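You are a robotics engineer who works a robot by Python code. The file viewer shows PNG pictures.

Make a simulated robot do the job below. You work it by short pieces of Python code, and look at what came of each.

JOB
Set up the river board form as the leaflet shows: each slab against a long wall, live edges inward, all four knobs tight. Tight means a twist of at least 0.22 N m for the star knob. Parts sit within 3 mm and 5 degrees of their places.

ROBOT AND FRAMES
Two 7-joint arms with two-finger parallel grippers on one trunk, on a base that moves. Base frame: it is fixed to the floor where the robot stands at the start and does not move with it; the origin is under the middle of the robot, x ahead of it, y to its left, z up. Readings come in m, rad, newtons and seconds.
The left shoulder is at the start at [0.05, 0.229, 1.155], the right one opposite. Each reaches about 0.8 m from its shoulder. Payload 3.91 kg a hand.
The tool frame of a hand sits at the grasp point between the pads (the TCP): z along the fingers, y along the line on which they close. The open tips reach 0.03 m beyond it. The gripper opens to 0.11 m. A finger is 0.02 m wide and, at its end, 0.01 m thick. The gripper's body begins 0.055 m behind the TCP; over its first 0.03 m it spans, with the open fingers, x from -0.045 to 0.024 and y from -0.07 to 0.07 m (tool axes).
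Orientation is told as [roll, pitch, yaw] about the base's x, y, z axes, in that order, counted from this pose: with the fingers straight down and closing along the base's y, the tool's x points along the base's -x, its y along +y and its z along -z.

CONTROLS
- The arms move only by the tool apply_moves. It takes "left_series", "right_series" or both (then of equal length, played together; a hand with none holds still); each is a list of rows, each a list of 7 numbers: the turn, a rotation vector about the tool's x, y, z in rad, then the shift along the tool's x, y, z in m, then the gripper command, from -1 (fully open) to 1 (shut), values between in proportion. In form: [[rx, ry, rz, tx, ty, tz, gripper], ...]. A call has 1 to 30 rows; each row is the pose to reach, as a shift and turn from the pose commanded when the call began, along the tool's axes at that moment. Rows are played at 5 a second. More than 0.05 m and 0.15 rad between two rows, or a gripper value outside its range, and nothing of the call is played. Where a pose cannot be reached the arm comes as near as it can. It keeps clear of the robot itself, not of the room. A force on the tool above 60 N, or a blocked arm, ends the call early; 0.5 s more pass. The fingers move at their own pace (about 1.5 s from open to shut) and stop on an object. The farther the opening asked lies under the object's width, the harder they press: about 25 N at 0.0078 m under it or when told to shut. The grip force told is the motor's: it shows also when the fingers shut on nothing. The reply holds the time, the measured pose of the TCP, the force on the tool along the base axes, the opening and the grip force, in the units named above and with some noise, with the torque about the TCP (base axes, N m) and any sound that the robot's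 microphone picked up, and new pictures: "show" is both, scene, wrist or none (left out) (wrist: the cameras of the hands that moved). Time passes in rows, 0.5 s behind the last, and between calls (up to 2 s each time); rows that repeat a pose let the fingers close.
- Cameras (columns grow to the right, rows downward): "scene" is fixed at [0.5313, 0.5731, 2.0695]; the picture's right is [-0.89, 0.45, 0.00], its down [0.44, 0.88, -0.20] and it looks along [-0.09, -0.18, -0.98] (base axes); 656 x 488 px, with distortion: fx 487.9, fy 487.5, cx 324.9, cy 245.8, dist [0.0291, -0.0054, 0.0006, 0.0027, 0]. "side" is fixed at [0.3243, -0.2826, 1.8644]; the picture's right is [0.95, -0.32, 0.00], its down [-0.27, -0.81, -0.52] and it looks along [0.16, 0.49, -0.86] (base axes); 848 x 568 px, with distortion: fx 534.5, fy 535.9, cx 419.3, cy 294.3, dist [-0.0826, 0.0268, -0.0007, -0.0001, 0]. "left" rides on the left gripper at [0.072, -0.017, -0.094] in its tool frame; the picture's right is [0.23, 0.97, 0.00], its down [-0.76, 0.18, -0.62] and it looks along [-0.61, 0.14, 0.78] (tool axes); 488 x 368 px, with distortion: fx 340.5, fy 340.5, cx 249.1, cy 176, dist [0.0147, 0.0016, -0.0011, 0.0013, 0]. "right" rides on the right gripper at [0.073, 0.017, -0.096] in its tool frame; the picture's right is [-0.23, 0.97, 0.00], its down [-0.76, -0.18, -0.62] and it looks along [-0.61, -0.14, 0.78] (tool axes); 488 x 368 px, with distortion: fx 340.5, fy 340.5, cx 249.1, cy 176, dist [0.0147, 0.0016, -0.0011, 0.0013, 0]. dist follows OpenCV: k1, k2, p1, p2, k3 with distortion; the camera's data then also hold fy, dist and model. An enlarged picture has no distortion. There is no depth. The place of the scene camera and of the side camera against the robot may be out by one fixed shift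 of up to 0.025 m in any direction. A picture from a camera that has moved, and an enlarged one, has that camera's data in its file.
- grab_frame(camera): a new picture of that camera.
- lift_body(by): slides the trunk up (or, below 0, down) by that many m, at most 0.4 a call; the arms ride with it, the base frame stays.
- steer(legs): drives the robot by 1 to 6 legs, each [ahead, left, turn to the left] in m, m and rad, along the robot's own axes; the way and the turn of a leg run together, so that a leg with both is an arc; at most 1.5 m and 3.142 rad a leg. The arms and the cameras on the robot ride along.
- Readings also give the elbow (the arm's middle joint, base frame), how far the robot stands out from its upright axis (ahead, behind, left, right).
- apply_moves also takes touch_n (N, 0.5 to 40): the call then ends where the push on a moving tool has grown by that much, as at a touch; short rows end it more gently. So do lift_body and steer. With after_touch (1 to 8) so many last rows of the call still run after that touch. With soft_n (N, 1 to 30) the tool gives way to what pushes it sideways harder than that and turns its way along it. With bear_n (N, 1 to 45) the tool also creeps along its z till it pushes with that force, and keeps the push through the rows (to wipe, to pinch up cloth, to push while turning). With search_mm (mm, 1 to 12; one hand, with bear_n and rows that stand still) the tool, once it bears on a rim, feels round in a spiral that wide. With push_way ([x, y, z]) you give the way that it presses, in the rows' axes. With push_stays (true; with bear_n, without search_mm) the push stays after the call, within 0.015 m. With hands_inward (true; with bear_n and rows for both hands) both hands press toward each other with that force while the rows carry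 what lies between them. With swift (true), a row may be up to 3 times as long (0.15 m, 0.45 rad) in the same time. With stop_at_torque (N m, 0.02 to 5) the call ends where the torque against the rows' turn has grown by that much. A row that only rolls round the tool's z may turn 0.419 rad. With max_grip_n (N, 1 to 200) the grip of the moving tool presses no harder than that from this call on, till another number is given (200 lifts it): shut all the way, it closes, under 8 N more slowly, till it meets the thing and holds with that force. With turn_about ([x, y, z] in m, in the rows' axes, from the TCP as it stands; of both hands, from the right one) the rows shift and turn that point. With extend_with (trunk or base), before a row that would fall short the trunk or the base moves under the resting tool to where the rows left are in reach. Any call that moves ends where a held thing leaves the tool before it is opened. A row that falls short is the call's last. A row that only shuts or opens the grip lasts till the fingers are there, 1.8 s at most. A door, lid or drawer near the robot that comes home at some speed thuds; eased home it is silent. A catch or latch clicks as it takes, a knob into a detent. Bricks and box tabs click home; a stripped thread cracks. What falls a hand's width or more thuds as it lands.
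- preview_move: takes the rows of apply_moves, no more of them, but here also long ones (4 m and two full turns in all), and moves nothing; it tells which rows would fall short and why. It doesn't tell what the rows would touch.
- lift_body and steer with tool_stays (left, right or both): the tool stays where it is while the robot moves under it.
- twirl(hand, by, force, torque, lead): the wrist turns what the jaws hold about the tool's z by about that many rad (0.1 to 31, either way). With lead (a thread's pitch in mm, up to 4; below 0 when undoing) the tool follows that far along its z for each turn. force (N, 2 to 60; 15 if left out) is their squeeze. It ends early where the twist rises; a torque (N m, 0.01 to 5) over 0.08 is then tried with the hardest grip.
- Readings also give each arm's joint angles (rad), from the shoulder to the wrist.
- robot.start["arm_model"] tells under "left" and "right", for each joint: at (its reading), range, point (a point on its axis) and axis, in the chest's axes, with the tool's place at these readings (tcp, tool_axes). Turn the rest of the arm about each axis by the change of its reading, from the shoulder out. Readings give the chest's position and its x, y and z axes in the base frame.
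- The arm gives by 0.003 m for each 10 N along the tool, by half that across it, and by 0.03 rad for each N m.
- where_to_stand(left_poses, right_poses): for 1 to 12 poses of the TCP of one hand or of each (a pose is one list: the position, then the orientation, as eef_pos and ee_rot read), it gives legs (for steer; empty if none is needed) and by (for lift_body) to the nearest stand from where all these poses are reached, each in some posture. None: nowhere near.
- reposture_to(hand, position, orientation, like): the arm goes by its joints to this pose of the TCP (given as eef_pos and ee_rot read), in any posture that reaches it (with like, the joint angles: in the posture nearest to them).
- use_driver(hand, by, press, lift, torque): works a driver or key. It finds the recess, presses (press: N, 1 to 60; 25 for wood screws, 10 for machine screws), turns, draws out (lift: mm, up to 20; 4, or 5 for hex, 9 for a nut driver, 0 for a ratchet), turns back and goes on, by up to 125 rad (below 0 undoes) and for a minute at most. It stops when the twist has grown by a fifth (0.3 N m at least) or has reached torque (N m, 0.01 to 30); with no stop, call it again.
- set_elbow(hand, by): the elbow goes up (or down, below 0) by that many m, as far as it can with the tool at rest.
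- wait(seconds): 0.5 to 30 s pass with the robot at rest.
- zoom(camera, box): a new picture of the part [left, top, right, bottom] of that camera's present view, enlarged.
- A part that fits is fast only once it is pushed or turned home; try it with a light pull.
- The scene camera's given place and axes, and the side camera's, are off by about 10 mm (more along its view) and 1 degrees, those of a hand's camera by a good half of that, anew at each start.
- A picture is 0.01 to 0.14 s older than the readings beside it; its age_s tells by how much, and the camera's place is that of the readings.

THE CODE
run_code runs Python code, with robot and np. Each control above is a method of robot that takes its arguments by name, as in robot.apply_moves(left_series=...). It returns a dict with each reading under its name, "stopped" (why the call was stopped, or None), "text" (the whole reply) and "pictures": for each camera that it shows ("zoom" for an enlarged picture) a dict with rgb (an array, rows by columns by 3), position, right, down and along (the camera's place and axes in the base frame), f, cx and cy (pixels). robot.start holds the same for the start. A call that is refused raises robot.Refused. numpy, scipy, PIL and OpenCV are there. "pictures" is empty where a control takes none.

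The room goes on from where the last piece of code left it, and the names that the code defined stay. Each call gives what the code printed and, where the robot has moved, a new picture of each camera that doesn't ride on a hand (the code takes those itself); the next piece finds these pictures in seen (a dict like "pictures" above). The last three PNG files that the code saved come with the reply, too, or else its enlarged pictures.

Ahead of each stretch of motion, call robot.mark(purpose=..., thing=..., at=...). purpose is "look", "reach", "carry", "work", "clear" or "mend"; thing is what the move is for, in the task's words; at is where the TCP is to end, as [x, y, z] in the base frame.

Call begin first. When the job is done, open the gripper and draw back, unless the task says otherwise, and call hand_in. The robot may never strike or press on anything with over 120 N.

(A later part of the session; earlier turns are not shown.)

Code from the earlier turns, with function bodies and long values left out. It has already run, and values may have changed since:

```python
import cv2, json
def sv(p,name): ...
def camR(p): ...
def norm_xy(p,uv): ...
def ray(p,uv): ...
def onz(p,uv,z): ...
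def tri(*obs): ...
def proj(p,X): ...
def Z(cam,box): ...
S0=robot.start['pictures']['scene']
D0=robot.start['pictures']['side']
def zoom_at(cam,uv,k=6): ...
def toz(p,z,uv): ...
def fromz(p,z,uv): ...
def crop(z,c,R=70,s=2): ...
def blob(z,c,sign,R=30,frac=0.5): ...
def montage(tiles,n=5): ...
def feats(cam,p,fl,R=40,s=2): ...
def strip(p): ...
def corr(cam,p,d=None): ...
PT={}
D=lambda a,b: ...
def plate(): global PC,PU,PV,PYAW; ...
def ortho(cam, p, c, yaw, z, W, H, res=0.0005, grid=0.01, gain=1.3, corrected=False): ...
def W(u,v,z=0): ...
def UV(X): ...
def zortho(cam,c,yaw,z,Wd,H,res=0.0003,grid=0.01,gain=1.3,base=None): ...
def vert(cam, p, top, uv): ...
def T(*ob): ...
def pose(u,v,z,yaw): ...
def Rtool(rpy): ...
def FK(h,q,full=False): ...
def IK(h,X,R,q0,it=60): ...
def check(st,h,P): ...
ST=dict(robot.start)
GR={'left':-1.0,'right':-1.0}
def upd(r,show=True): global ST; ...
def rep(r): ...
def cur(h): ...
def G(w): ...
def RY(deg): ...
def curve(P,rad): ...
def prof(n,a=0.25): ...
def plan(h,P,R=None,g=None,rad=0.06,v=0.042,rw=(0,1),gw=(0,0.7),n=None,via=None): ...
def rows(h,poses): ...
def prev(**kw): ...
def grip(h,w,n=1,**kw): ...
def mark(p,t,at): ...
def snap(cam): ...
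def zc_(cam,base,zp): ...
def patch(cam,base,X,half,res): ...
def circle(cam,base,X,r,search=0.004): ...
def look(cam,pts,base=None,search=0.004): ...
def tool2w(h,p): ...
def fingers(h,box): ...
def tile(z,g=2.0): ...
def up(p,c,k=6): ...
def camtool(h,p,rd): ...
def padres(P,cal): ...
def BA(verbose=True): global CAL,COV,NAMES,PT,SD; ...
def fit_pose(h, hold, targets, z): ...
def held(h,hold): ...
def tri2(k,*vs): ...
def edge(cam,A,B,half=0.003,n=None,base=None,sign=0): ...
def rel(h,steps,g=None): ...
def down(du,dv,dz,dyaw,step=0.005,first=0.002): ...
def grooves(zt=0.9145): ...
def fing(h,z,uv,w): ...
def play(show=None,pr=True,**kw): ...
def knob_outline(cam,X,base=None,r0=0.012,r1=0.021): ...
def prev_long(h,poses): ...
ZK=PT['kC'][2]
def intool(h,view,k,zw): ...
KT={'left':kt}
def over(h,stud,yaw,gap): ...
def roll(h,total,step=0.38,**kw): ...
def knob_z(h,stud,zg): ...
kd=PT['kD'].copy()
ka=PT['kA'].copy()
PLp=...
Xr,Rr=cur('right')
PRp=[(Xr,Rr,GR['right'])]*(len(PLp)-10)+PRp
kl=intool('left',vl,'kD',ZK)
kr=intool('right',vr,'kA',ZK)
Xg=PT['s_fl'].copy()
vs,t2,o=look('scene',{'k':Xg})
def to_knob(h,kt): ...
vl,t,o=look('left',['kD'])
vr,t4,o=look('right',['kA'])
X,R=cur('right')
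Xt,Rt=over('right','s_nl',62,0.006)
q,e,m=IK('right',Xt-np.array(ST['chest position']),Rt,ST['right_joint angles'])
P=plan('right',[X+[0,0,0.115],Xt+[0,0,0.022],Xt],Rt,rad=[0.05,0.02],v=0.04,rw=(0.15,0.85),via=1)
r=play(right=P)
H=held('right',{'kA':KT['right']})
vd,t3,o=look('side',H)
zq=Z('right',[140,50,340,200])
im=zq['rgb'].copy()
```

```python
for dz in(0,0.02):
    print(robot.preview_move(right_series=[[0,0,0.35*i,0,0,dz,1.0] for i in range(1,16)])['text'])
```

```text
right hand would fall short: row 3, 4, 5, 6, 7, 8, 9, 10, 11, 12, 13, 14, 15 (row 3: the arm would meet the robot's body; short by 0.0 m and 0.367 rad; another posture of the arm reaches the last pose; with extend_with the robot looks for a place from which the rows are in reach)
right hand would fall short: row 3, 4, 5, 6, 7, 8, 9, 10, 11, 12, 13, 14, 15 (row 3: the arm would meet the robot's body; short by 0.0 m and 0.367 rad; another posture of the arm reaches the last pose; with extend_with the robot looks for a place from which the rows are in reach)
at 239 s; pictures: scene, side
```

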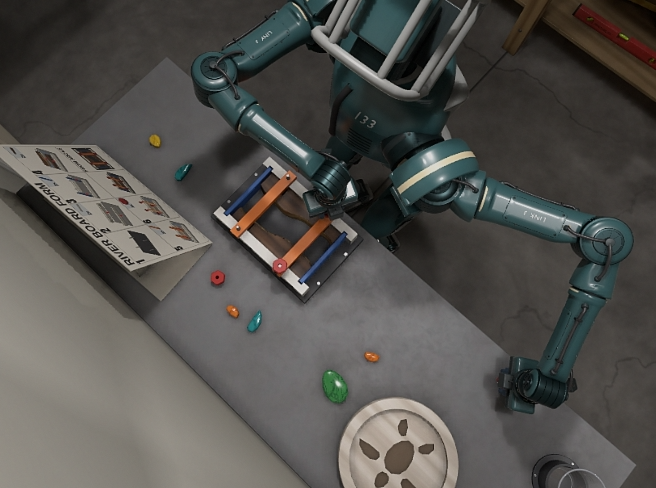

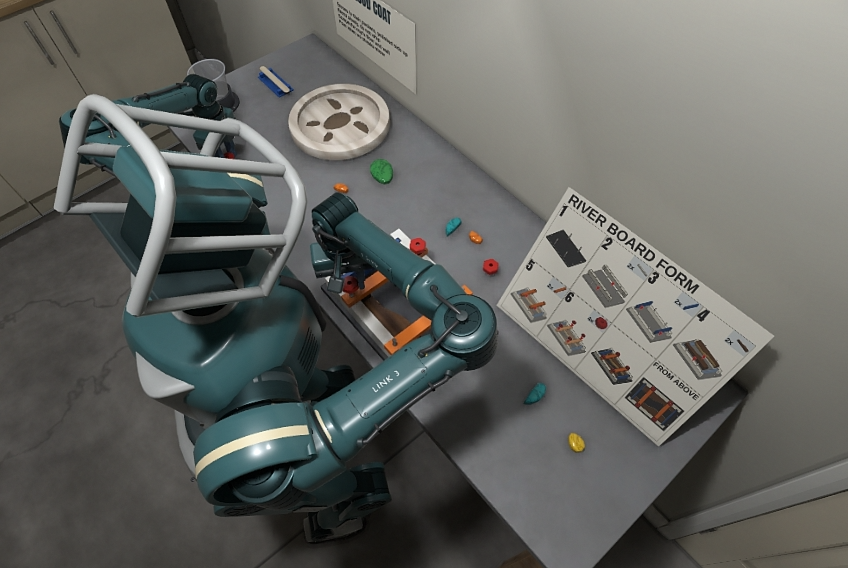

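```python
mark('carry','star knob',Xt-[0,0,0.02])
r=play(left=rel('left',[(0,0,0.04*f,0) for f in prof(4)]))
r=upd(robot.steer(legs=[[-0.06,0,0]],tool_stays='both')); print(r['robot x, y, heading'],r['chest position'])
print(robot.preview_move(right_series=[[0,0,0.35*i,0,0,0.02,1.0] for i in range(1,16)])['text'])
def hover_check(h,stud,name):
    H=held(h,{name:KT[h]}); print('by readings',UV(H[name])-UV(PT[stud]))
    v,t,o=look(h,H); print('by hand picture',UV(o[name])-UV(PT[stud]),'in tool',intool(h,v,name,H[name][2]))
    vd,t3,o=look('side',H); print('by side',UV(o[name])-UV(PT[stud])); sv(montage(t+t3,2),'b.png')
    zq=Z(h,[140,50,340,200] if h=='right' else [170,50,370,200]); im=zq['rgb'].copy()
    for z in(0.9312,0.94,0.949):
        c=PT[stud].copy();c[2]=z; uv=proj(corr(h,zq),[c+0.004*np.array([np.cos(a),np.sin(a),0]) for a in np.linspace(0,6.28,24)]); cv2.polylines(im,[(uv*8).astype(np.int32)],True,(0,255,0),1,cv2.LINE_AA,3)
    sv(cv2.resize(im,None,fx=2,fy=2),'a.png')
hover_check('right','s_nl','kA')
```

```text
t 240.7 stopped None
  left uvz [ 0.6355 -0.0759  0.9358] rp [-0.002 -0.004] yaw -59.15 F [0.1, 0.1, -0.3] T [-0.02, -0.02, -0.02] w 0.0342 g 24.8 q [ 1.36  2.41 -1.7   1.69  1.71 -1.29 -1.42]
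  right uvz [ 0.0685 -0.086   0.9916] rp [ 0.    -0.003] yaw 61.57 F [0.1, 0.1, -0.7] T [0.03, 0.02, 0.0] w 0.034 g 24.9 q [ 1.72 -0.21 -1.6   1.84 -1.44  1.47 -2.55]
  > left joints allow a turn about the tool's z of: [1.571, -5.061]
t 242.6 stopped None
  left uvz [ 0.635  -0.0727  0.936 ] rp [-0.002 -0.004] yaw -59.15 F [-0.4, 0.3, 0.7] T [-0.01, -0.04, -0.01] w 0.0342 g 25.0 q [ 1.35  2.27 -1.66  1.68  1.69 -1.31 -1.28]
  right uvz [ 0.069  -0.0841  0.9918] rp [ 0.    -0.003] yaw 61.57 F [-0.2, 0.0, -0.5] T [-0.01, -0.02, 0.01] w 0.034 g 24.7 q [ 1.7  -0.15 -1.61  1.7  -1.45  1.49 -2.74]
[0.0896, 0.1358, -0.005] [0.0898, 0.1371, 1.1631]
every row is in reach
by readings [-0.0013  0.003   0.0297]
right kA uv mm [ 69.4 -83.9] d [0.7 0.5] r 4.3 e 0.15
by hand picture [-0.0006  0.0035  0.0297] in tool [0.0004 0.0002 0.013 ]
side kA uv mm [ 69.4 -84.8] d [ 0.7 -0.4] r 4.3 e 0.14
by side [-0.0006  0.0027  0.0297]
at 243 s; pictures: scene, side, b.png, a.png
```

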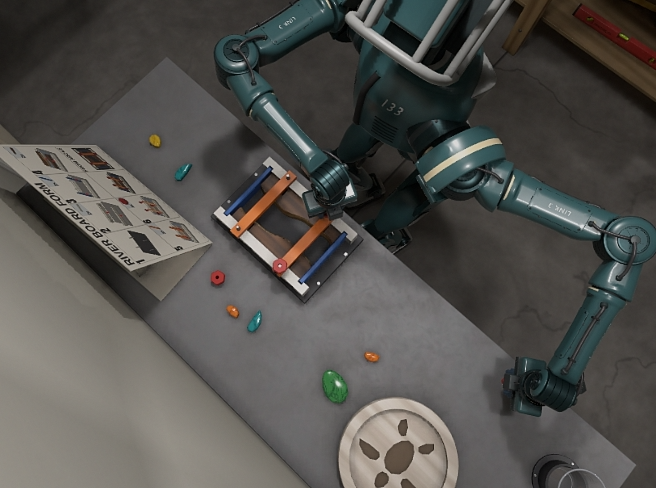

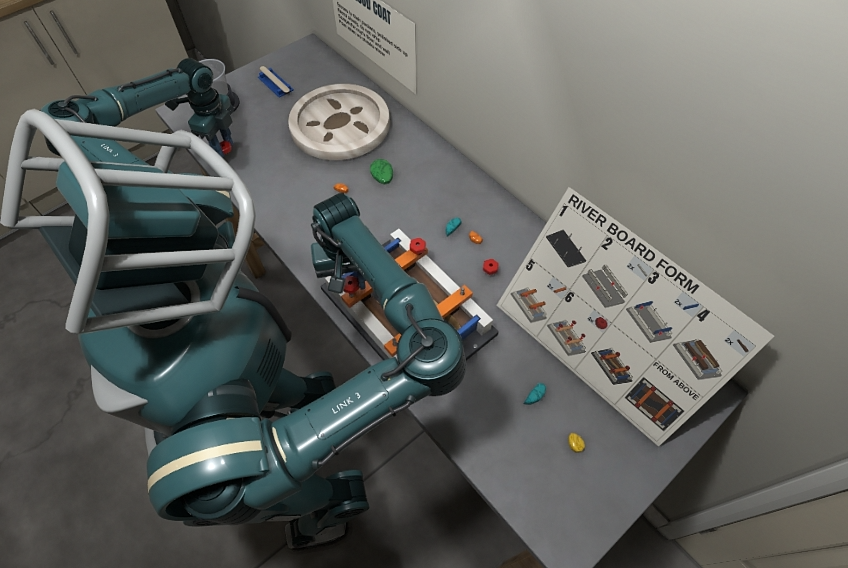

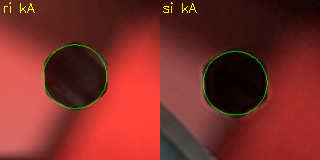

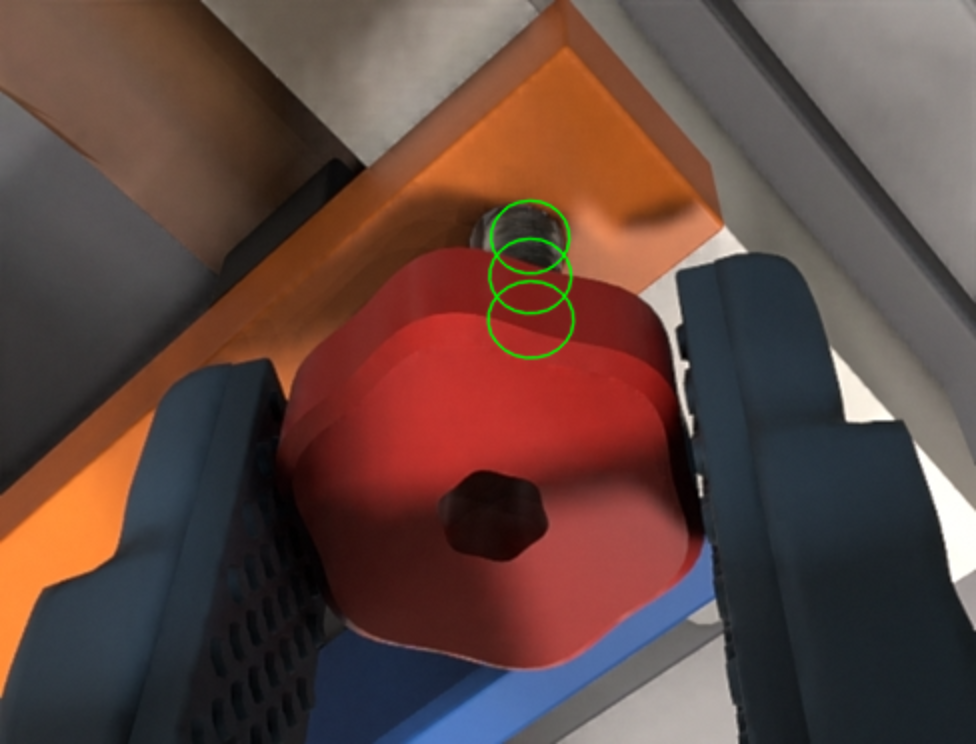

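```python
r=play(right=rel('right',down(0.0008,-0.003,-0.025,0,step=0.0022,first=0.001)),touch_n=4)
H=held('right',{'kA':KT['right']}); print(UV(H['kA']),'bottom above stud top',H['kA'][2]-0.022-PT['s_nl'][2])
sv(Z('right',[140,50,340,200]),'a.png')
```

```text
t 245.5 stopped stopped in row 12 (right hand): the force on the tool changed by as much as was asked; the commanded pose now lies on the row's line, as far along as the tool got
  left uvz [ 0.6351 -0.073   0.9359] rp [-0.002 -0.004] yaw -59.21 F [-0.6, 0.3, -0.8] T [0.03, 0.03, 0.0] w 0.0342 g 25.3 q [ 1.35  2.27 -1.66  1.68  1.69 -1.31 -1.28]
  right uvz [ 0.0694 -0.0874  0.9727] rp [ 0.    -0.004] yaw 61.51 F [-0.5, 0.1, -0.6] T [0.04, 0.01, 0.0] w 0.034 g 25.0 q [ 1.67 -0.15 -1.65  1.71 -1.48  1.46 -2.73]
  > right joints allow a turn about the tool's z of: [5.934, -0.175]
  > stopped in row 12 (right hand): the force on the tool changed by as much as was asked; the commanded pose now lies on the row's line, as far along as the tool got
[ 0.0692 -0.0877  0.9597] bottom above stud top -0.011417095873979877
at 245 s; pictures: scene, side, a.png
```

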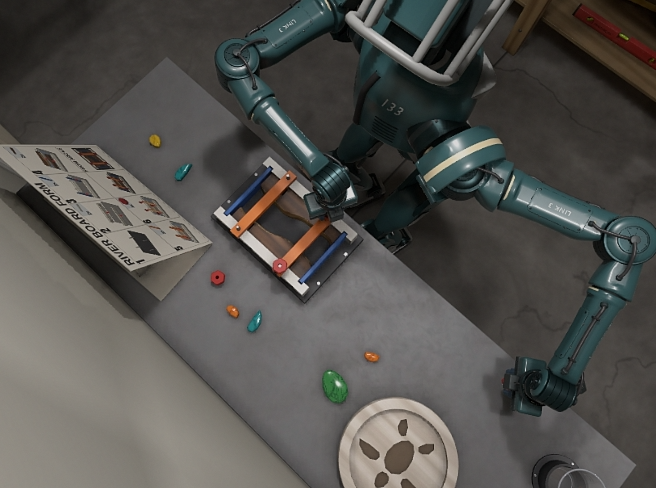

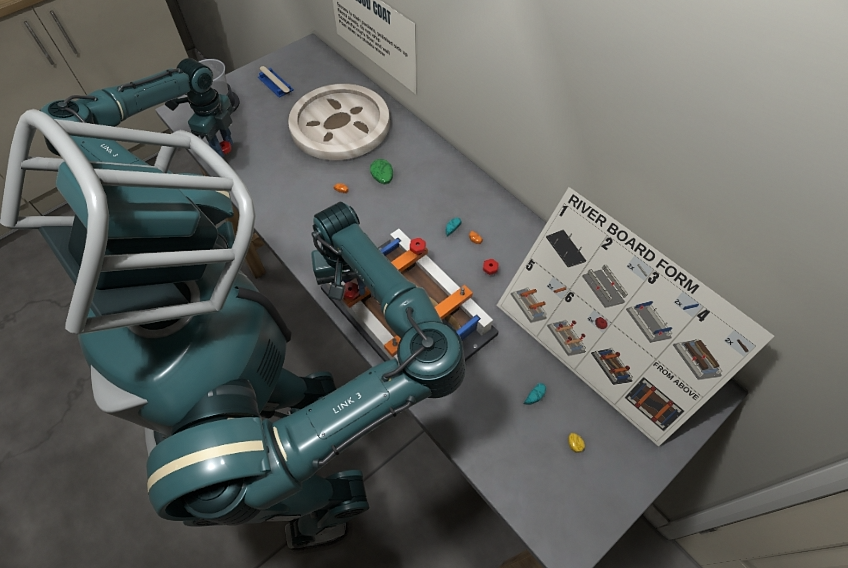

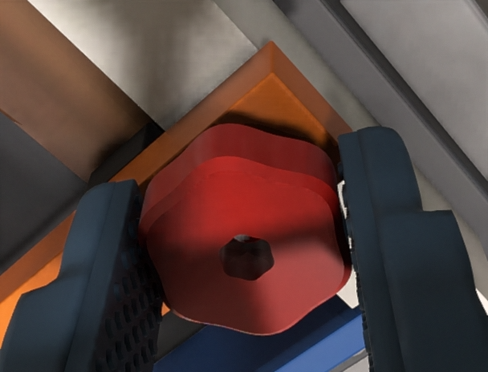

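```python
def short(r,h): print('  t',r['t'],r['stopped'],'uvz',UV(r[h+'_eef_pos']),'F',r[h+'_force'],'T',r[h+'_ft_torque'],'w',r[h+'_gripper_width'],'g',r[h+'_gripper_force'],'q',np.round(r[h+'_joint angles'],2),[l for l in r['text'].split('\n') if 'sound' in l or 'heard' in l or 'reach' in l])
def call(h,ser,**kw):
    t=robot.preview_move(**{h+'_series':ser})['text']
    if 'every row is in reach' not in t: raise RuntimeError(t)
    r=upd(robot.apply_moves(**{h+'_series':ser},**kw),False); GR[h]=ser[-1][6]; short(r,h); return r
def stroke(h,total=5.4,feed=0.0009,**kw):
    n=int(np.ceil(total/0.39)); return call(h,[[0,0,total*(i+1)/n,0,0,feed*(i+1)/n,1.0] for i in range(n)],**kw)
def rewind(h,total=5.4,shift=(0,0),close=True,**kw):
    n=int(np.ceil(total/0.39)); g=G(0.046)
    ser=[[0,0,0,0,0,0,g]]+[[0,0,-total*(i+1)/n,shift[0]*(i+1)/n,shift[1]*(i+1)/n,0,g] for i in range(n)]
    if close: ser.append(ser[-1][:6]+[1.0])
    return call(h,ser,**kw)
def ktop(h,stud):
    X,R=cur(h); Xg=PT[stud].copy(); Xg[2]=0.956; v,t,o=look(h,{'k':Xg}); cam,p,f=v; o_,d_=ray(corr(cam,p),f['k']); s=((Xg[:2]-o_[:2])@d_[:2])/(d_[:2]@d_[:2]); z=(o_+s*d_)[2]; print('  knob top about %.4f'%z,'in tool',intool(h,v,'k',z)); return z
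mark('work','star knob',cur('right')[0]-[0,0,0.005])
r=stroke('right',feed=0,bear_n=4,stop_at_torque=0.15); ktop('right','s_nl')
for i in range(2):
    if r['stopped']: break
    r=rewind('right',max_grip_n=12); r=stroke('right',stop_at_torque=0.12); ktop('right','s_nl')
sv(Z('right',[140,50,340,200]),'a.png')
```

```text
t 249.1 None uvz [ 0.0703 -0.0871  0.9705] F [0.6, -1.5, 2.6] T [-0.01, -0.03, 0.03] w 0.034 g 24.7 q [ 1.93 -0.2  -1.84  1.71 -1.25  1.2   2.62] []
right k uv mm [ 70.2 -87.8] d [ 0.2 -0.4] r 4.5 e 0.15
  knob top about 0.9563 in tool [-0.0003 -0.0002  0.0142]
  t 254.3 None uvz [ 0.0706 -0.0867  0.9684] F [0.2, -0.1, 0.0] T [0.0, -0.01, 0.05] w 0.034 g 12.2 q [ 1.64 -0.15 -1.64  1.71 -1.51  1.48 -2.73] []
  t 257.7 None uvz [ 0.0705 -0.0874  0.9681] F [-1.0, -1.7, -0.3] T [0.0, -0.02, 0.0] w 0.0336 g 11.5 q [ 1.91 -0.2  -1.84  1.71 -1.26  1.21  2.62] []
right k uv mm [ 70.  -86.9] d [-0.   0.5] r 4.3 e 0.13
  knob top about 0.9559 in tool [0.0005 0.0001 0.0122]
  t 262.5 None uvz [ 0.0701 -0.0872  0.9681] F [0.5, 0.3, 0.1] T [-0.01, 0.02, 0.01] w 0.0335 g 12.1 q [ 1.64 -0.15 -1.64  1.71 -1.51  1.48 -2.73] []
  t 265.7 None uvz [ 0.0701 -0.0876  0.9682] F [0.7, 0.0, 0.5] T [0.07, -0.04, 0.06] w 0.0335 g 11.9 q [ 1.9  -0.19 -1.83  1.71 -1.28  1.21  2.62] []
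right k uv mm [ 71.1 -87.2] d [1.1 0.2] r 4.3 e 0.13
  knob top about 0.9575 in tool [0.0012 0.0003 0.0107]
at 266 s; pictures: scene, side, a.png
```

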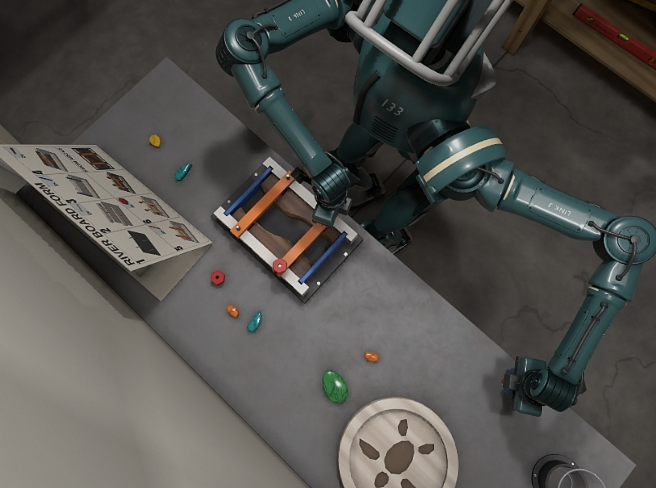

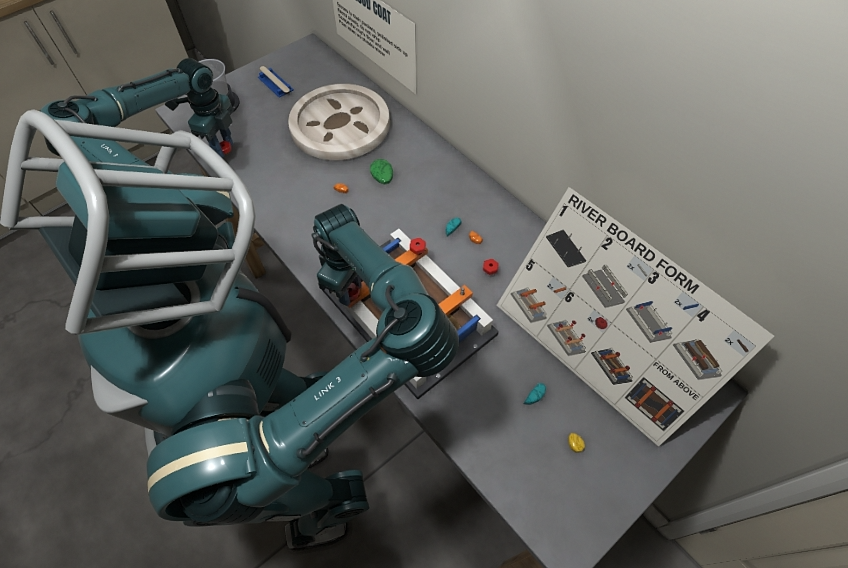

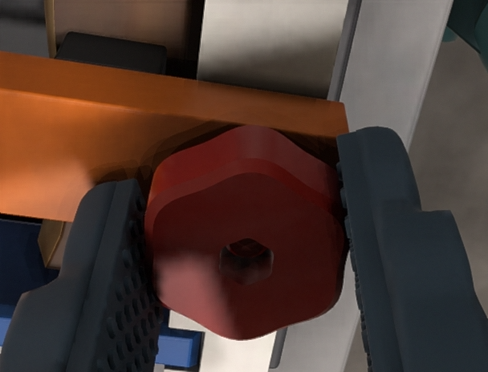

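```python
def ktop_side(stud,zg=0.956):
    Xg=PT[stud].copy(); Xg[2]=zg; v,t,o=look('side',{'k':Xg}); cam,p,f=v; o_,d_=ray(corr(cam,p),f['k']); s=((Xg[:2]-o_[:2])@d_[:2])/(d_[:2]@d_[:2]); Y=o_+s*d_; print('  side: knob top %.4f'%Y[2],'off line %.4f'%np.linalg.norm((Y-Xg)[:2])); sv(t[0],'b.png'); return Y[2]
ktop_side('s_nl'); sv(zoom_at('side',(350,288),6),'a.png')
```

```text
side k uv mm [ 69.6 -87.9] d [-0.4 -0.5] r 4.5 e 0.22
  side: knob top 0.9551 off line 0.0003
at 266 s; pictures: b.png, a.png
```

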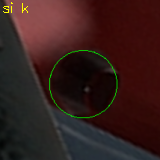

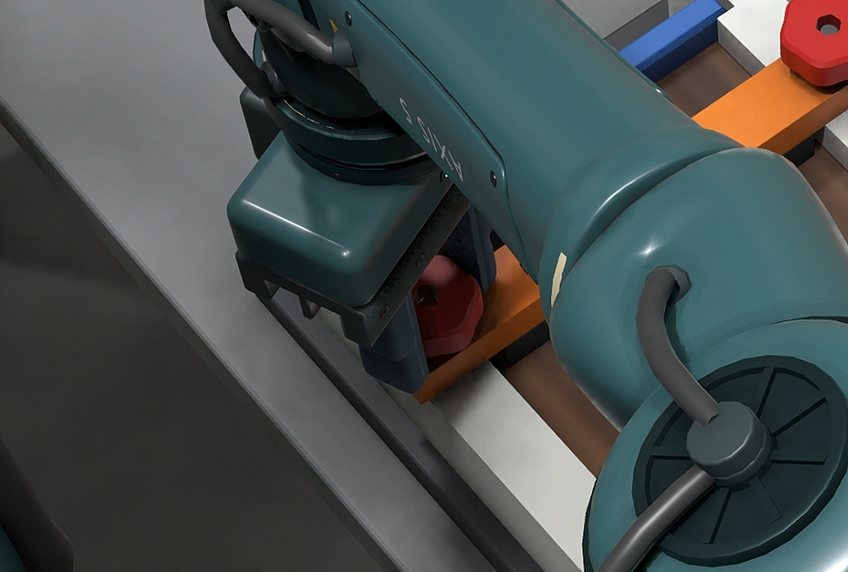

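```python
r=rewind('right'); r=stroke('right',feed=0.0005,stop_at_torque=0.12); ktop_side('s_nl')
q7=r['right_joint angles'][6]
r=rewind('right',total=min(4.5,q7+2.6),close=False,max_grip_n=200)
r=upd(robot.twirl(hand='right',by=14,force=15,torque=0.32,lead=1.25)); GR['right']=G(r['right_gripper_width'])
sv(Z('right',[140,50,340,200]),'a.png')
```

```text
t 270.7 None uvz [ 0.0703 -0.0872  0.9681] F [0.7, 0.4, 0.6] T [0.03, 0.02, -0.04] w 0.0344 g 12.4 q [ 1.64 -0.15 -1.64  1.71 -1.51  1.48 -2.73] []
  t 273.9 None uvz [ 0.0704 -0.0879  0.966 ] F [-1.2, -2.7, -0.6] T [0.03, -0.04, 0.01] w 0.0344 g 12.3 q [ 1.9  -0.19 -1.83  1.71 -1.28  1.23  2.62] []
side k uv mm [ 68.8 -88.1] d [-1.2 -0.7] r 4.4 e 0.21
  side: knob top 0.9538 off line 0.0001
  t 277.2 None uvz [ 0.0693 -0.088   0.9668] F [-0.5, -0.6, -0.7] T [-0.01, 0.0, 0.01] w 0.0463 g 0.0 q [ 1.67 -0.15 -1.66  1.72 -1.49  1.45 -1.83] []
t 292.7 stopped the twist at the wrist rose to the torque asked for
  left uvz [ 0.6351 -0.073   0.9359] rp [-0.002 -0.004] yaw -59.21 F [0.7, -0.4, -0.7] T [0.01, -0.02, 0.03] w 0.0342 g 25.0 q [ 1.35  2.27 -1.65  1.68  1.7  -1.31 -1.28]
  right uvz [ 0.069  -0.0867  0.9657] rp [ 0.    -0.001] yaw -162.74 F [0.0, 0.7, -0.6] T [0.03, 0.01, 0.02] w 0.0514 g 0.1 q [ 1.77 -0.16 -1.73  1.71 -1.4   1.36  1.17]
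  > fingers rolled: 3.7
  > strokes: 3
  > stopped: the twist at the wrist rose to the torque asked for
at 293 s; pictures: scene, side, b.png, a.png
```

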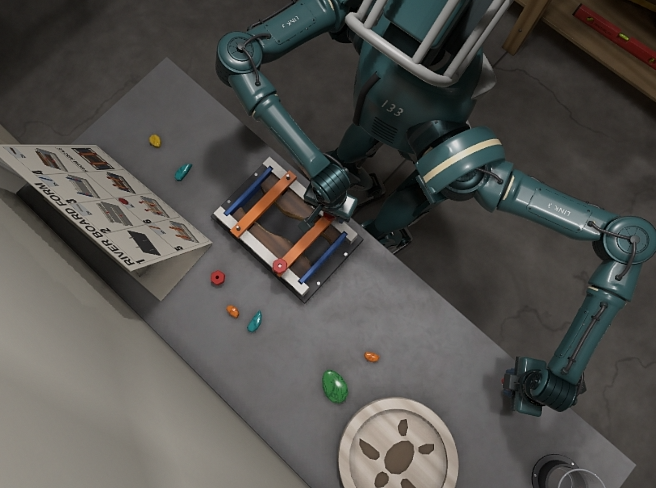

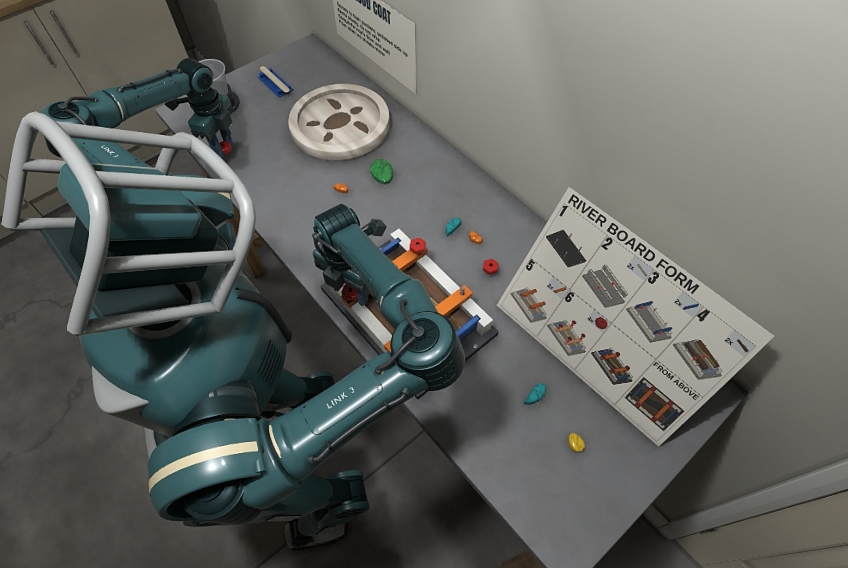

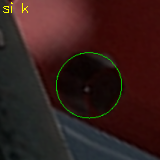

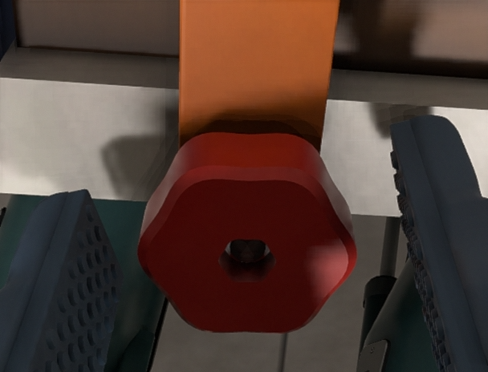

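```python
Xr,Rr=cur('right'); X,R=cur('left'); park=W(-0.31,-0.08,1.06)
mark('clear','star knob',park)
PRp=plan('right',[Xr+[0,0,0.06],park],RY(-90),G(0.052),rad=0.04,v=0.04,rw=(0.25,1),via=1)
Xt,Rt=over('left','s_fr',62,0.006); print(UV(Xt),len(PRp))
PLp=plan('left',[X+[0,0,0.07],W(0.33,0.07,1.02),Xt+[0,0,0.026],Xt],Rt,rad=[0.06,0.15,0.022],v=0.044,rw=(0.05,0.9),via=1); print(len(PLp))
PLp=[(X,R,GR['left'])]*min(3,30-len(PLp))+PLp
mark('carry','star knob',Xt-[0,0,0.02])
r=play(left=PLp,right=PRp); print(UV(r['left_elbow']))
hover_check('left','s_fr','kD')
sv(zoom_at('side',(400,290),4),'c.png')
```

```text
[-0.0711  0.087   0.9922] 15
23
t 298.4 stopped None
  left uvz [-0.0696  0.0856  0.9911] rp [0.001 0.001] yaw 61.68 F [0.8, -0.7, -0.2] T [-0.02, -0.01, -0.01] w 0.0342 g 25.2 q [ 1.47  0.35 -1.37  1.47  1.46 -1.72  2.55]
  right uvz [-0.3088 -0.0798  1.0615] rp [ 0.002 -0.001] yaw -89.98 F [0.8, 0.7, 0.1] T [-0.01, -0.02, -0.02] w 0.0514 g 0.0 q [ 1.78  0.9  -1.55  1.89 -1.39  1.71 -0.94]
  > left joints allow a turn about the tool's z of: [5.411, -0.524]
  > right joints allow a turn about the tool's z of: [4.014, -2.094]
[0.2202 0.0342 1.1372]
by readings [ 0.0014 -0.0014  0.0269]
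left kD uv mm [-70.   84.3] d [-1.4 -1.7] r 4.3 e 0.13
by hand picture [-0.     -0.0031  0.0269] in tool [-0.0012  0.0001  0.0151]
side kD uv mm [-68.4  85.5] d [ 0.2 -0.5] r 4.2 e 0.16
by side [ 0.0016 -0.0019  0.0269]
at 298 s; pictures: scene, side, b.png, a.png, c.png
```

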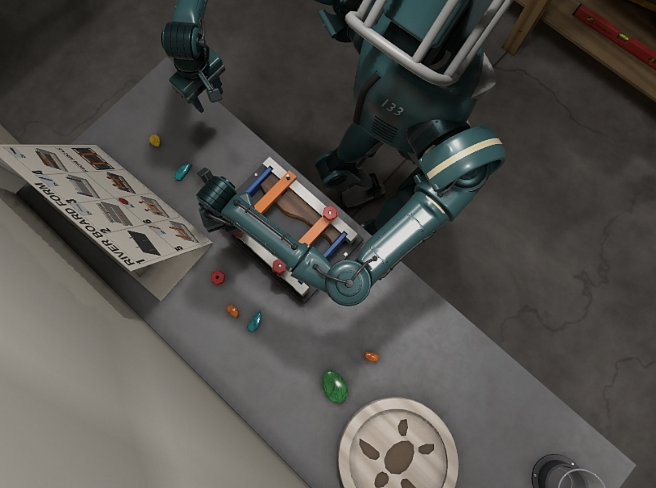

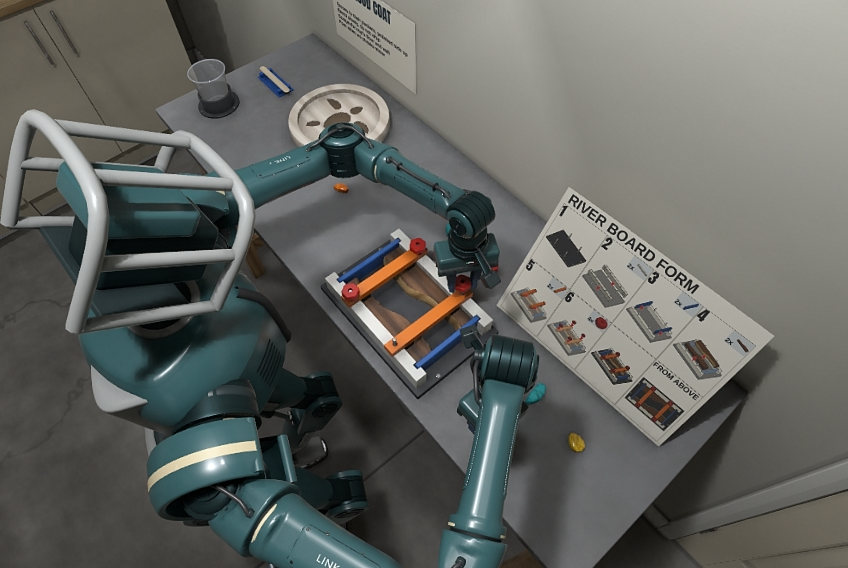

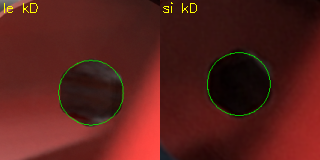

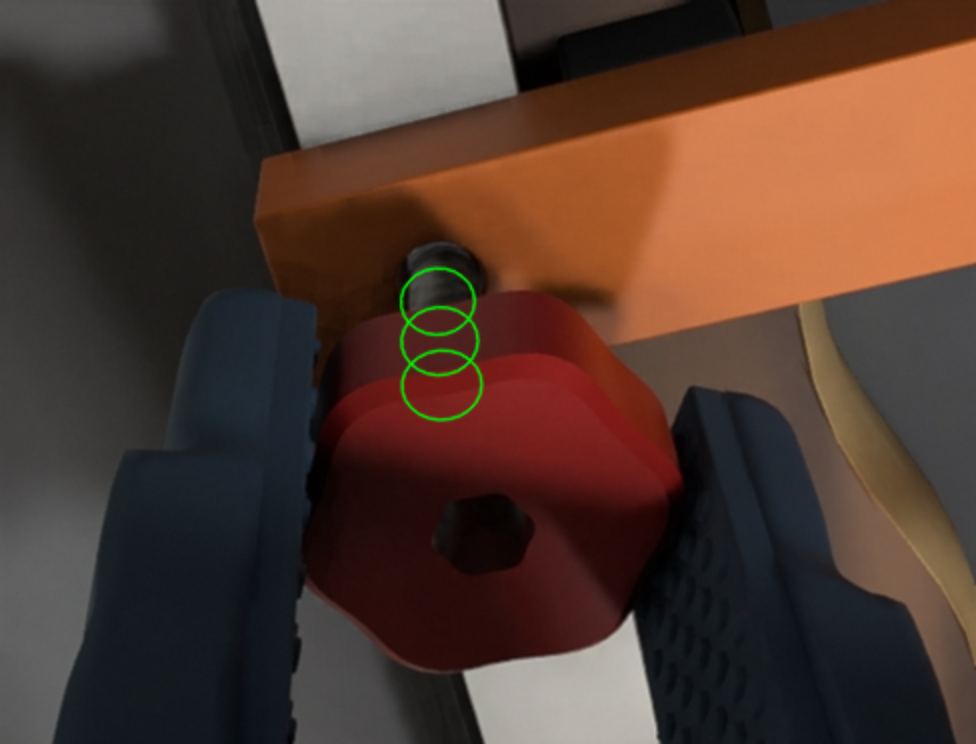

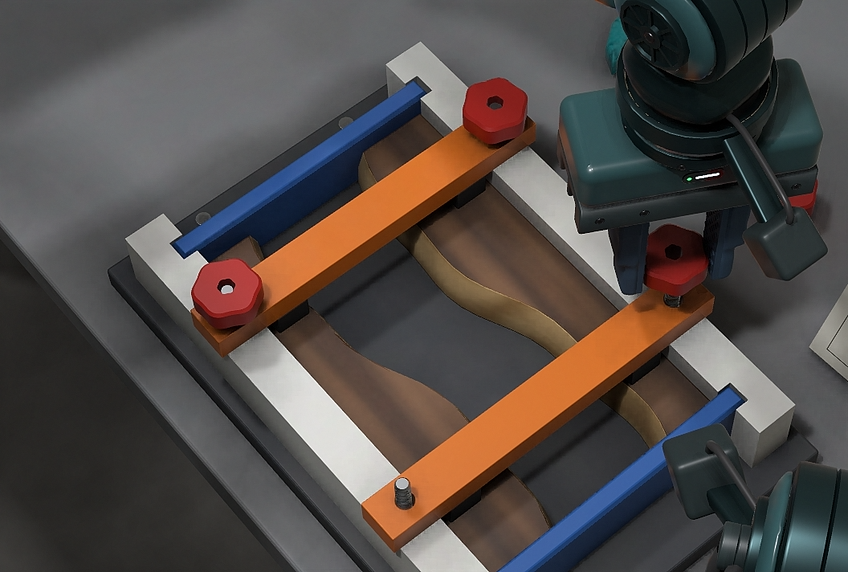

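```python
print(UV(T(('scene',S0,(131,271)),('side',D0,(569,187)))[0]),UV(T(('scene',S0,(212,243)),('side',D0,(497,304)))[0]))
r=play(left=rel('left',down(-0.0014,0.0017,-0.022,0,step=0.0022,first=0.001)),touch_n=4)
H=held('left',{'kD':KT['left']}); print(UV(H['kD']),'bottom above stud top',H['kD'][2]-0.022-PT['s_fr'][2])
ktop_side('s_fr',0.958); sv(Z('left',[170,50,370,200]),'a.png')
```

```text
[-0.1058  0.3044  1.123 ] [-0.1129  0.1556  0.868 ]
t 301.0 stopped stopped in row 11 (left hand): the force on the tool changed by as much as was asked; the commanded pose now lies on the row's line, as far along as the tool got
  left uvz [-0.0717  0.0884  0.972 ] rp [ 0.002 -0.001] yaw 61.68 F [-1.2, 1.5, 0.5] T [0.06, 0.07, 0.02] w 0.0342 g 24.9 q [ 1.44  0.35 -1.39  1.46  1.44 -1.7   2.54]
  right uvz [-0.3086 -0.0799  1.0616] rp [ 0.004 -0.001] yaw -89.98 F [-0.7, 0.4, 0.7] T [0.0, 0.02, -0.03] w 0.0514 g 0.1 q [ 1.78  0.9  -1.55  1.89 -1.39  1.71 -0.94]
  > left joints allow a turn about the tool's z of: [5.411, -0.524]
  > stopped in row 11 (left hand): the force on the tool changed by as much as was asked; the commanded pose now lies on the row's line, as far along as the tool got
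[-0.0706  0.0889  0.9569] bottom above stud top -0.014227704034824318
side k uv mm [-69.7  87.3] d [ 0.3 -0.1] r 4.2 e 0.16
  side: knob top 0.9582 off line 0.0003
at 301 s; pictures: scene, side, b.png, a.png
```

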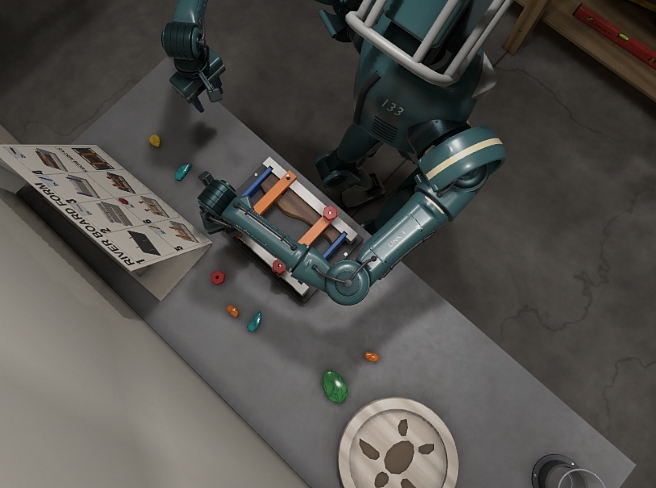

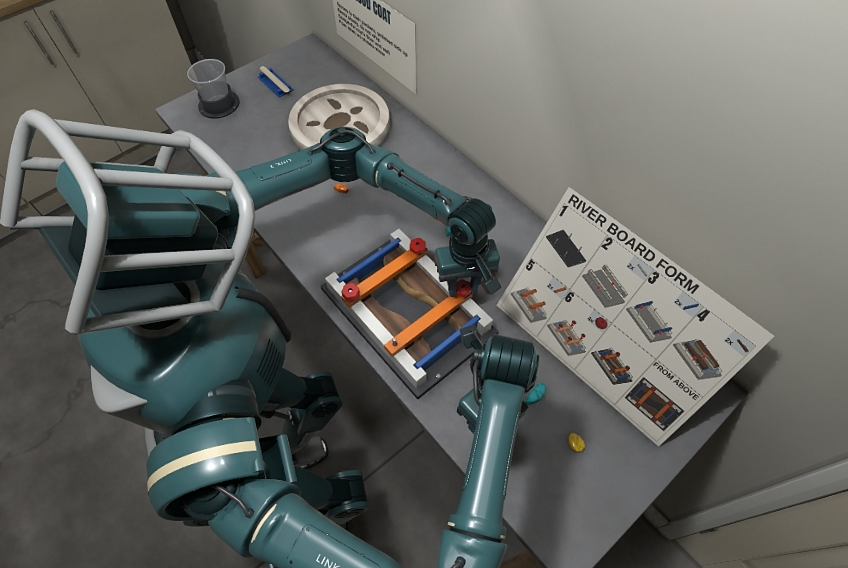

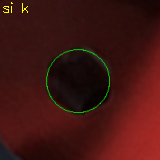

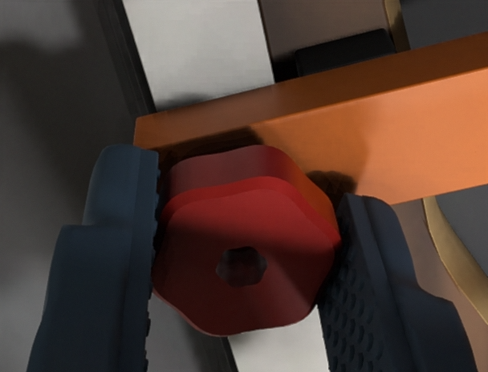

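```python
def first_stroke(h,total):
    c=KT[h][:2]; n=int(np.ceil(total/0.39)); ser=[]
    for i in range(n):
        a=total*(i+1)/n; Rz=np.array([[np.cos(a),-np.sin(a)],[np.sin(a),np.cos(a)]]); t=c-Rz@c
        ser.append([0,0,float(a),float(t[0]),float(t[1]),0,1.0])
    return call(h,ser,bear_n=4,stop_at_torque=0.15,turn_about=None) if False else call(h,[[0,0,s[2],0,0,0,1.0] for s in ser],bear_n=4,stop_at_torque=0.15,turn_about=[float(c[0]),float(c[1]),0.0])
mark('work','star knob',cur('left')[0]-[0,0,0.005])
r=first_stroke('left',5.3); 
if not r['stopped']:
    r=rewind('left',shift=tuple(map(float,KT['left'][:2])),max_grip_n=12); ktop_side('s_fr'); r=stroke('left',feed=0.0007,stop_at_torque=0.12)
for i in range(2):
    if r['stopped']: break
    r=rewind('left'); ktop_side('s_fr'); r=stroke('left',feed=0.0007,stop_at_torque=0.12)
sv(Z('left',[170,50,370,200]),'a.png')
```

```text
t 304.6 None uvz [-0.0718  0.0876  0.9721] F [-4.2, 2.3, 2.8] T [0.09, 0.14, 0.03] w 0.0342 g 25.2 q [ 1.47  0.35 -1.43  1.45  1.46 -1.67 -2.76] []
  t 309.7 None uvz [-0.0707  0.0878  0.9692] F [-3.1, 2.0, 0.8] T [-0.02, -0.04, -0.02] w 0.0332 g 12.3 q [ 1.31  0.32 -1.2   1.46  1.29 -1.82  2.61] []
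side k uv mm [-69.6  87.3] d [ 0.3 -0.1] r 3.9 e 0.15
  side: knob top 0.9562 off line 0.0003
  t 313.0 None uvz [-0.0716  0.0886  0.9677] F [-3.9, -1.3, 0.3] T [0.04, -0.14, 0.06] w 0.0332 g 11.4 q [ 1.47  0.36 -1.44  1.46  1.47 -1.66 -2.76] []
  t 317.9 None uvz [-0.0705  0.0891  0.9696] F [-3.1, 0.0, -0.3] T [0.01, -0.02, 0.03] w 0.0343 g 11.9 q [ 1.32  0.32 -1.21  1.46  1.3  -1.81  2.61] []
side k uv mm [-69.8  87.3] d [ 0.2 -0.1] r 4.2 e 0.12
  side: knob top 0.9560 off line 0.0002
  t 321.1 None uvz [-0.0703  0.0876  0.969 ] F [-3.8, -0.9, 0.4] T [0.05, -0.07, 0.04] w 0.0343 g 12.0 q [ 1.47  0.36 -1.44  1.46  1.47 -1.66 -2.76] []
  t 325.9 None uvz [-0.0699  0.0878  0.9689] F [-2.6, 0.7, 0.2] T [-0.02, -0.05, -0.04] w 0.0342 g 12.6 q [ 1.31  0.32 -1.2   1.46  1.28 -1.82  2.61] []
side k uv mm [-70.4  86.9] d [-0.4 -0.6] r 4.2 e 0.11
  side: knob top 0.9549 off line 0.0001
  t 329.1 None uvz [-0.0713  0.0874  0.9662] F [-3.9, 1.9, 0.6] T [0.05, 0.12, 0.01] w 0.0341 g 12.0 q [ 1.48  0.36 -1.46  1.46  1.48 -1.64 -2.76] []
at 329 s; pictures: scene, side, b.png, a.png
```

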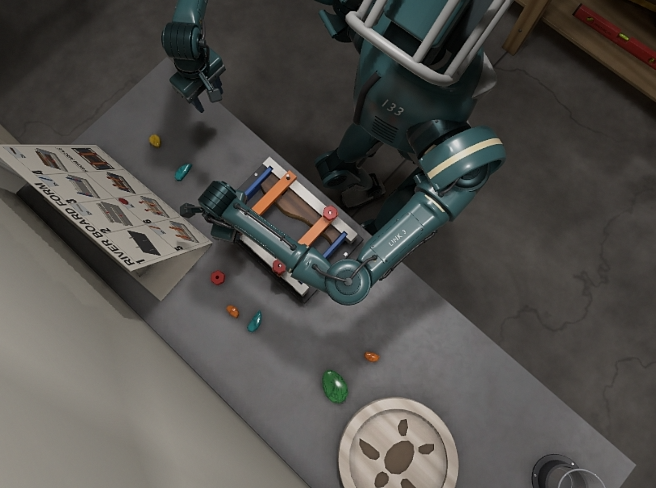

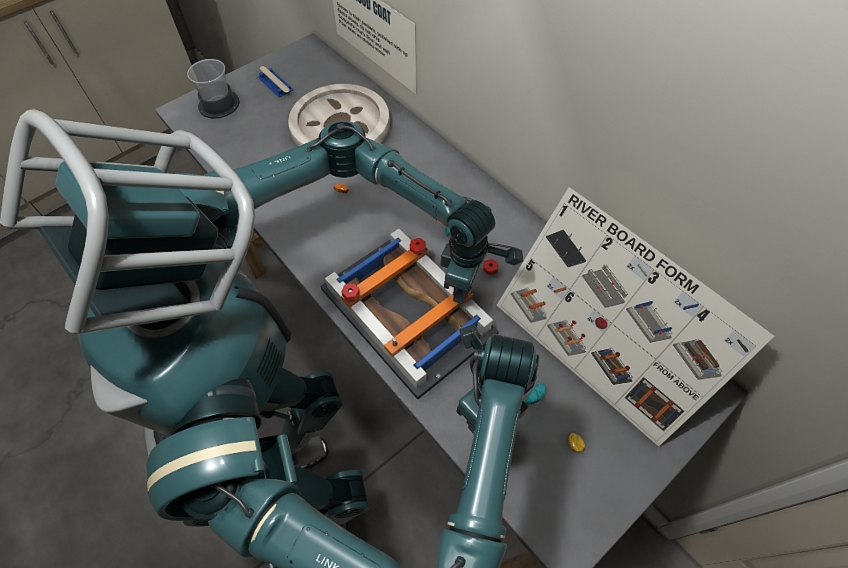

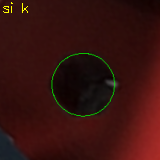

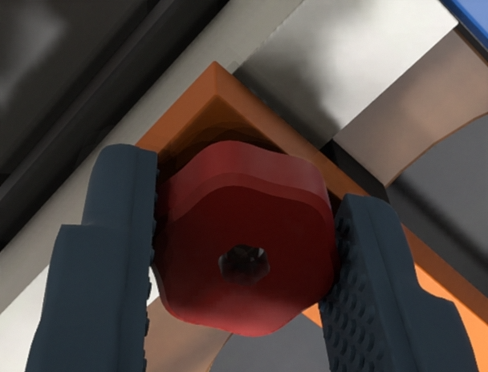

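```python
X,R=cur('left'); sh=R.T@np.array([-0.0008,0.0001,0])
r=rewind('left',total=4.5,shift=(float(sh[0]),float(sh[1])),close=False,max_grip_n=200)
r=upd(robot.twirl(hand='left',by=14,force=15,torque=0.32,lead=1.25)); GR['left']=G(r['left_gripper_width'])
sv(Z('left',[170,50,370,200]),'a.png')
```

```text
t 332.8 None uvz [-0.0712  0.088   0.9685] F [-0.3, 0.7, -0.2] T [-0.02, 0.01, -0.03] w 0.046 g 0.1 q [ 1.35  0.34 -1.28  1.46  1.34 -1.76  1.73] []
t 356.2 stopped the twist at the wrist rose to the torque asked for
  left uvz [-0.071   0.0879  0.9682] rp [ 0.003 -0.001] yaw -112.84 F [-0.7, 0.8, -0.2] T [0.01, 0.03, -0.01] w 0.0526 g 0.0 q [ 1.32  0.33 -1.23  1.46  1.3  -1.79 -0.53]
  right uvz [-0.3088 -0.0798  1.0615] rp [ 0.004 -0.001] yaw -89.98 F [-0.3, -0.7, 0.3] T [0.0, -0.02, 0.02] w 0.0514 g 0.0 q [ 1.78  0.9  -1.55  1.89 -1.4   1.7  -0.94]
  > fingers rolled: 3.578
  > strokes: 4
  > stopped: the twist at the wrist rose to the torque asked for
at 356 s; pictures: scene, side, a.png
```

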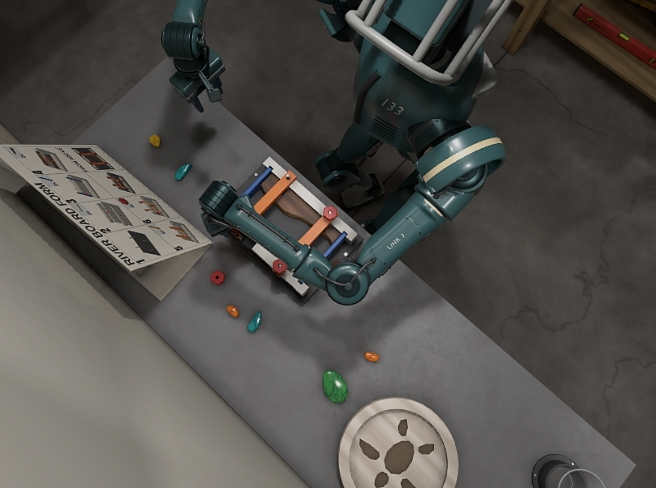

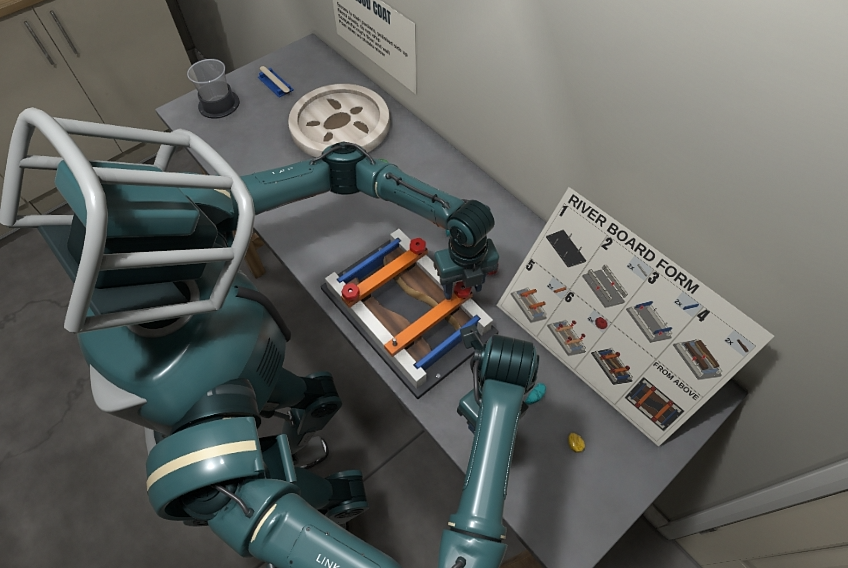

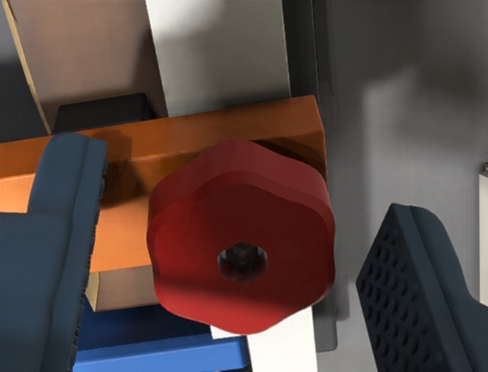

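```python
print(UV(ST['left_elbow']))
X,R=cur('left'); kb=PT['kB'].copy(); kb[2]=ZK+0.014
mark('reach','star knob',kb)
P=plan('left',[X+[0,0,0.042],kb+[0,0,0.105],kb+[0,0,0.032]],RY(-82),G(0.046),rad=[0.018,0.05],v=0.028,rw=(0.2,0.8),gw=(0.35,0.7),via=1)
for p,Rr,g in P: print(UV(p))
r=play(left=P); print(UV(r['left_elbow']))
vl,t,o=look('left',['kB']); kl=intool('left',vl,'kB',ZK); print(kl); sv(snap('left'),'a.png')
```

```text
[0.2179 0.0274 1.1001]
[-0.071   0.0879  0.9763]
[-0.0708  0.0884  0.9974]
[-0.0654  0.108   1.0085]
[-0.0583  0.1331  1.0064]
[-0.0513  0.1582  1.0043]
[-0.0444  0.1826  0.9985]
[-0.0392  0.2011  0.9814]
[-0.0374  0.2078  0.9564]
[-0.0373  0.208   0.9352]
[-0.0373  0.208   0.9271]
t 358.6 stopped None
  left uvz [-0.0373  0.207   0.9264] rp [-0.001 -0.002] yaw -81.73 F [-0.5, 0.1, 0.0] T [0.01, 0.01, 0.0] w 0.0465 g 0.1 q [ 1.35  0.28 -1.28  0.94  1.27 -1.62 -0.44]
  right uvz [-0.3088 -0.0797  1.0611] rp [ 0.002 -0.001] yaw -89.98 F [-0.7, 0.3, 0.5] T [0.03, 0.03, 0.03] w 0.0514 g 0.0 q [ 1.77  0.9  -1.55  1.89 -1.4   1.7  -0.94]
  > left joints allow a turn about the tool's z of: [2.443, -3.491]
[0.2065 0.0294 1.1074]
left kB uv mm [-38.1 208.1] d [-0.7  0.1] r 4.3 e 0.13
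[-0.0013 -0.0003  0.0453]
at 359 s; pictures: scene, side, a.png
```

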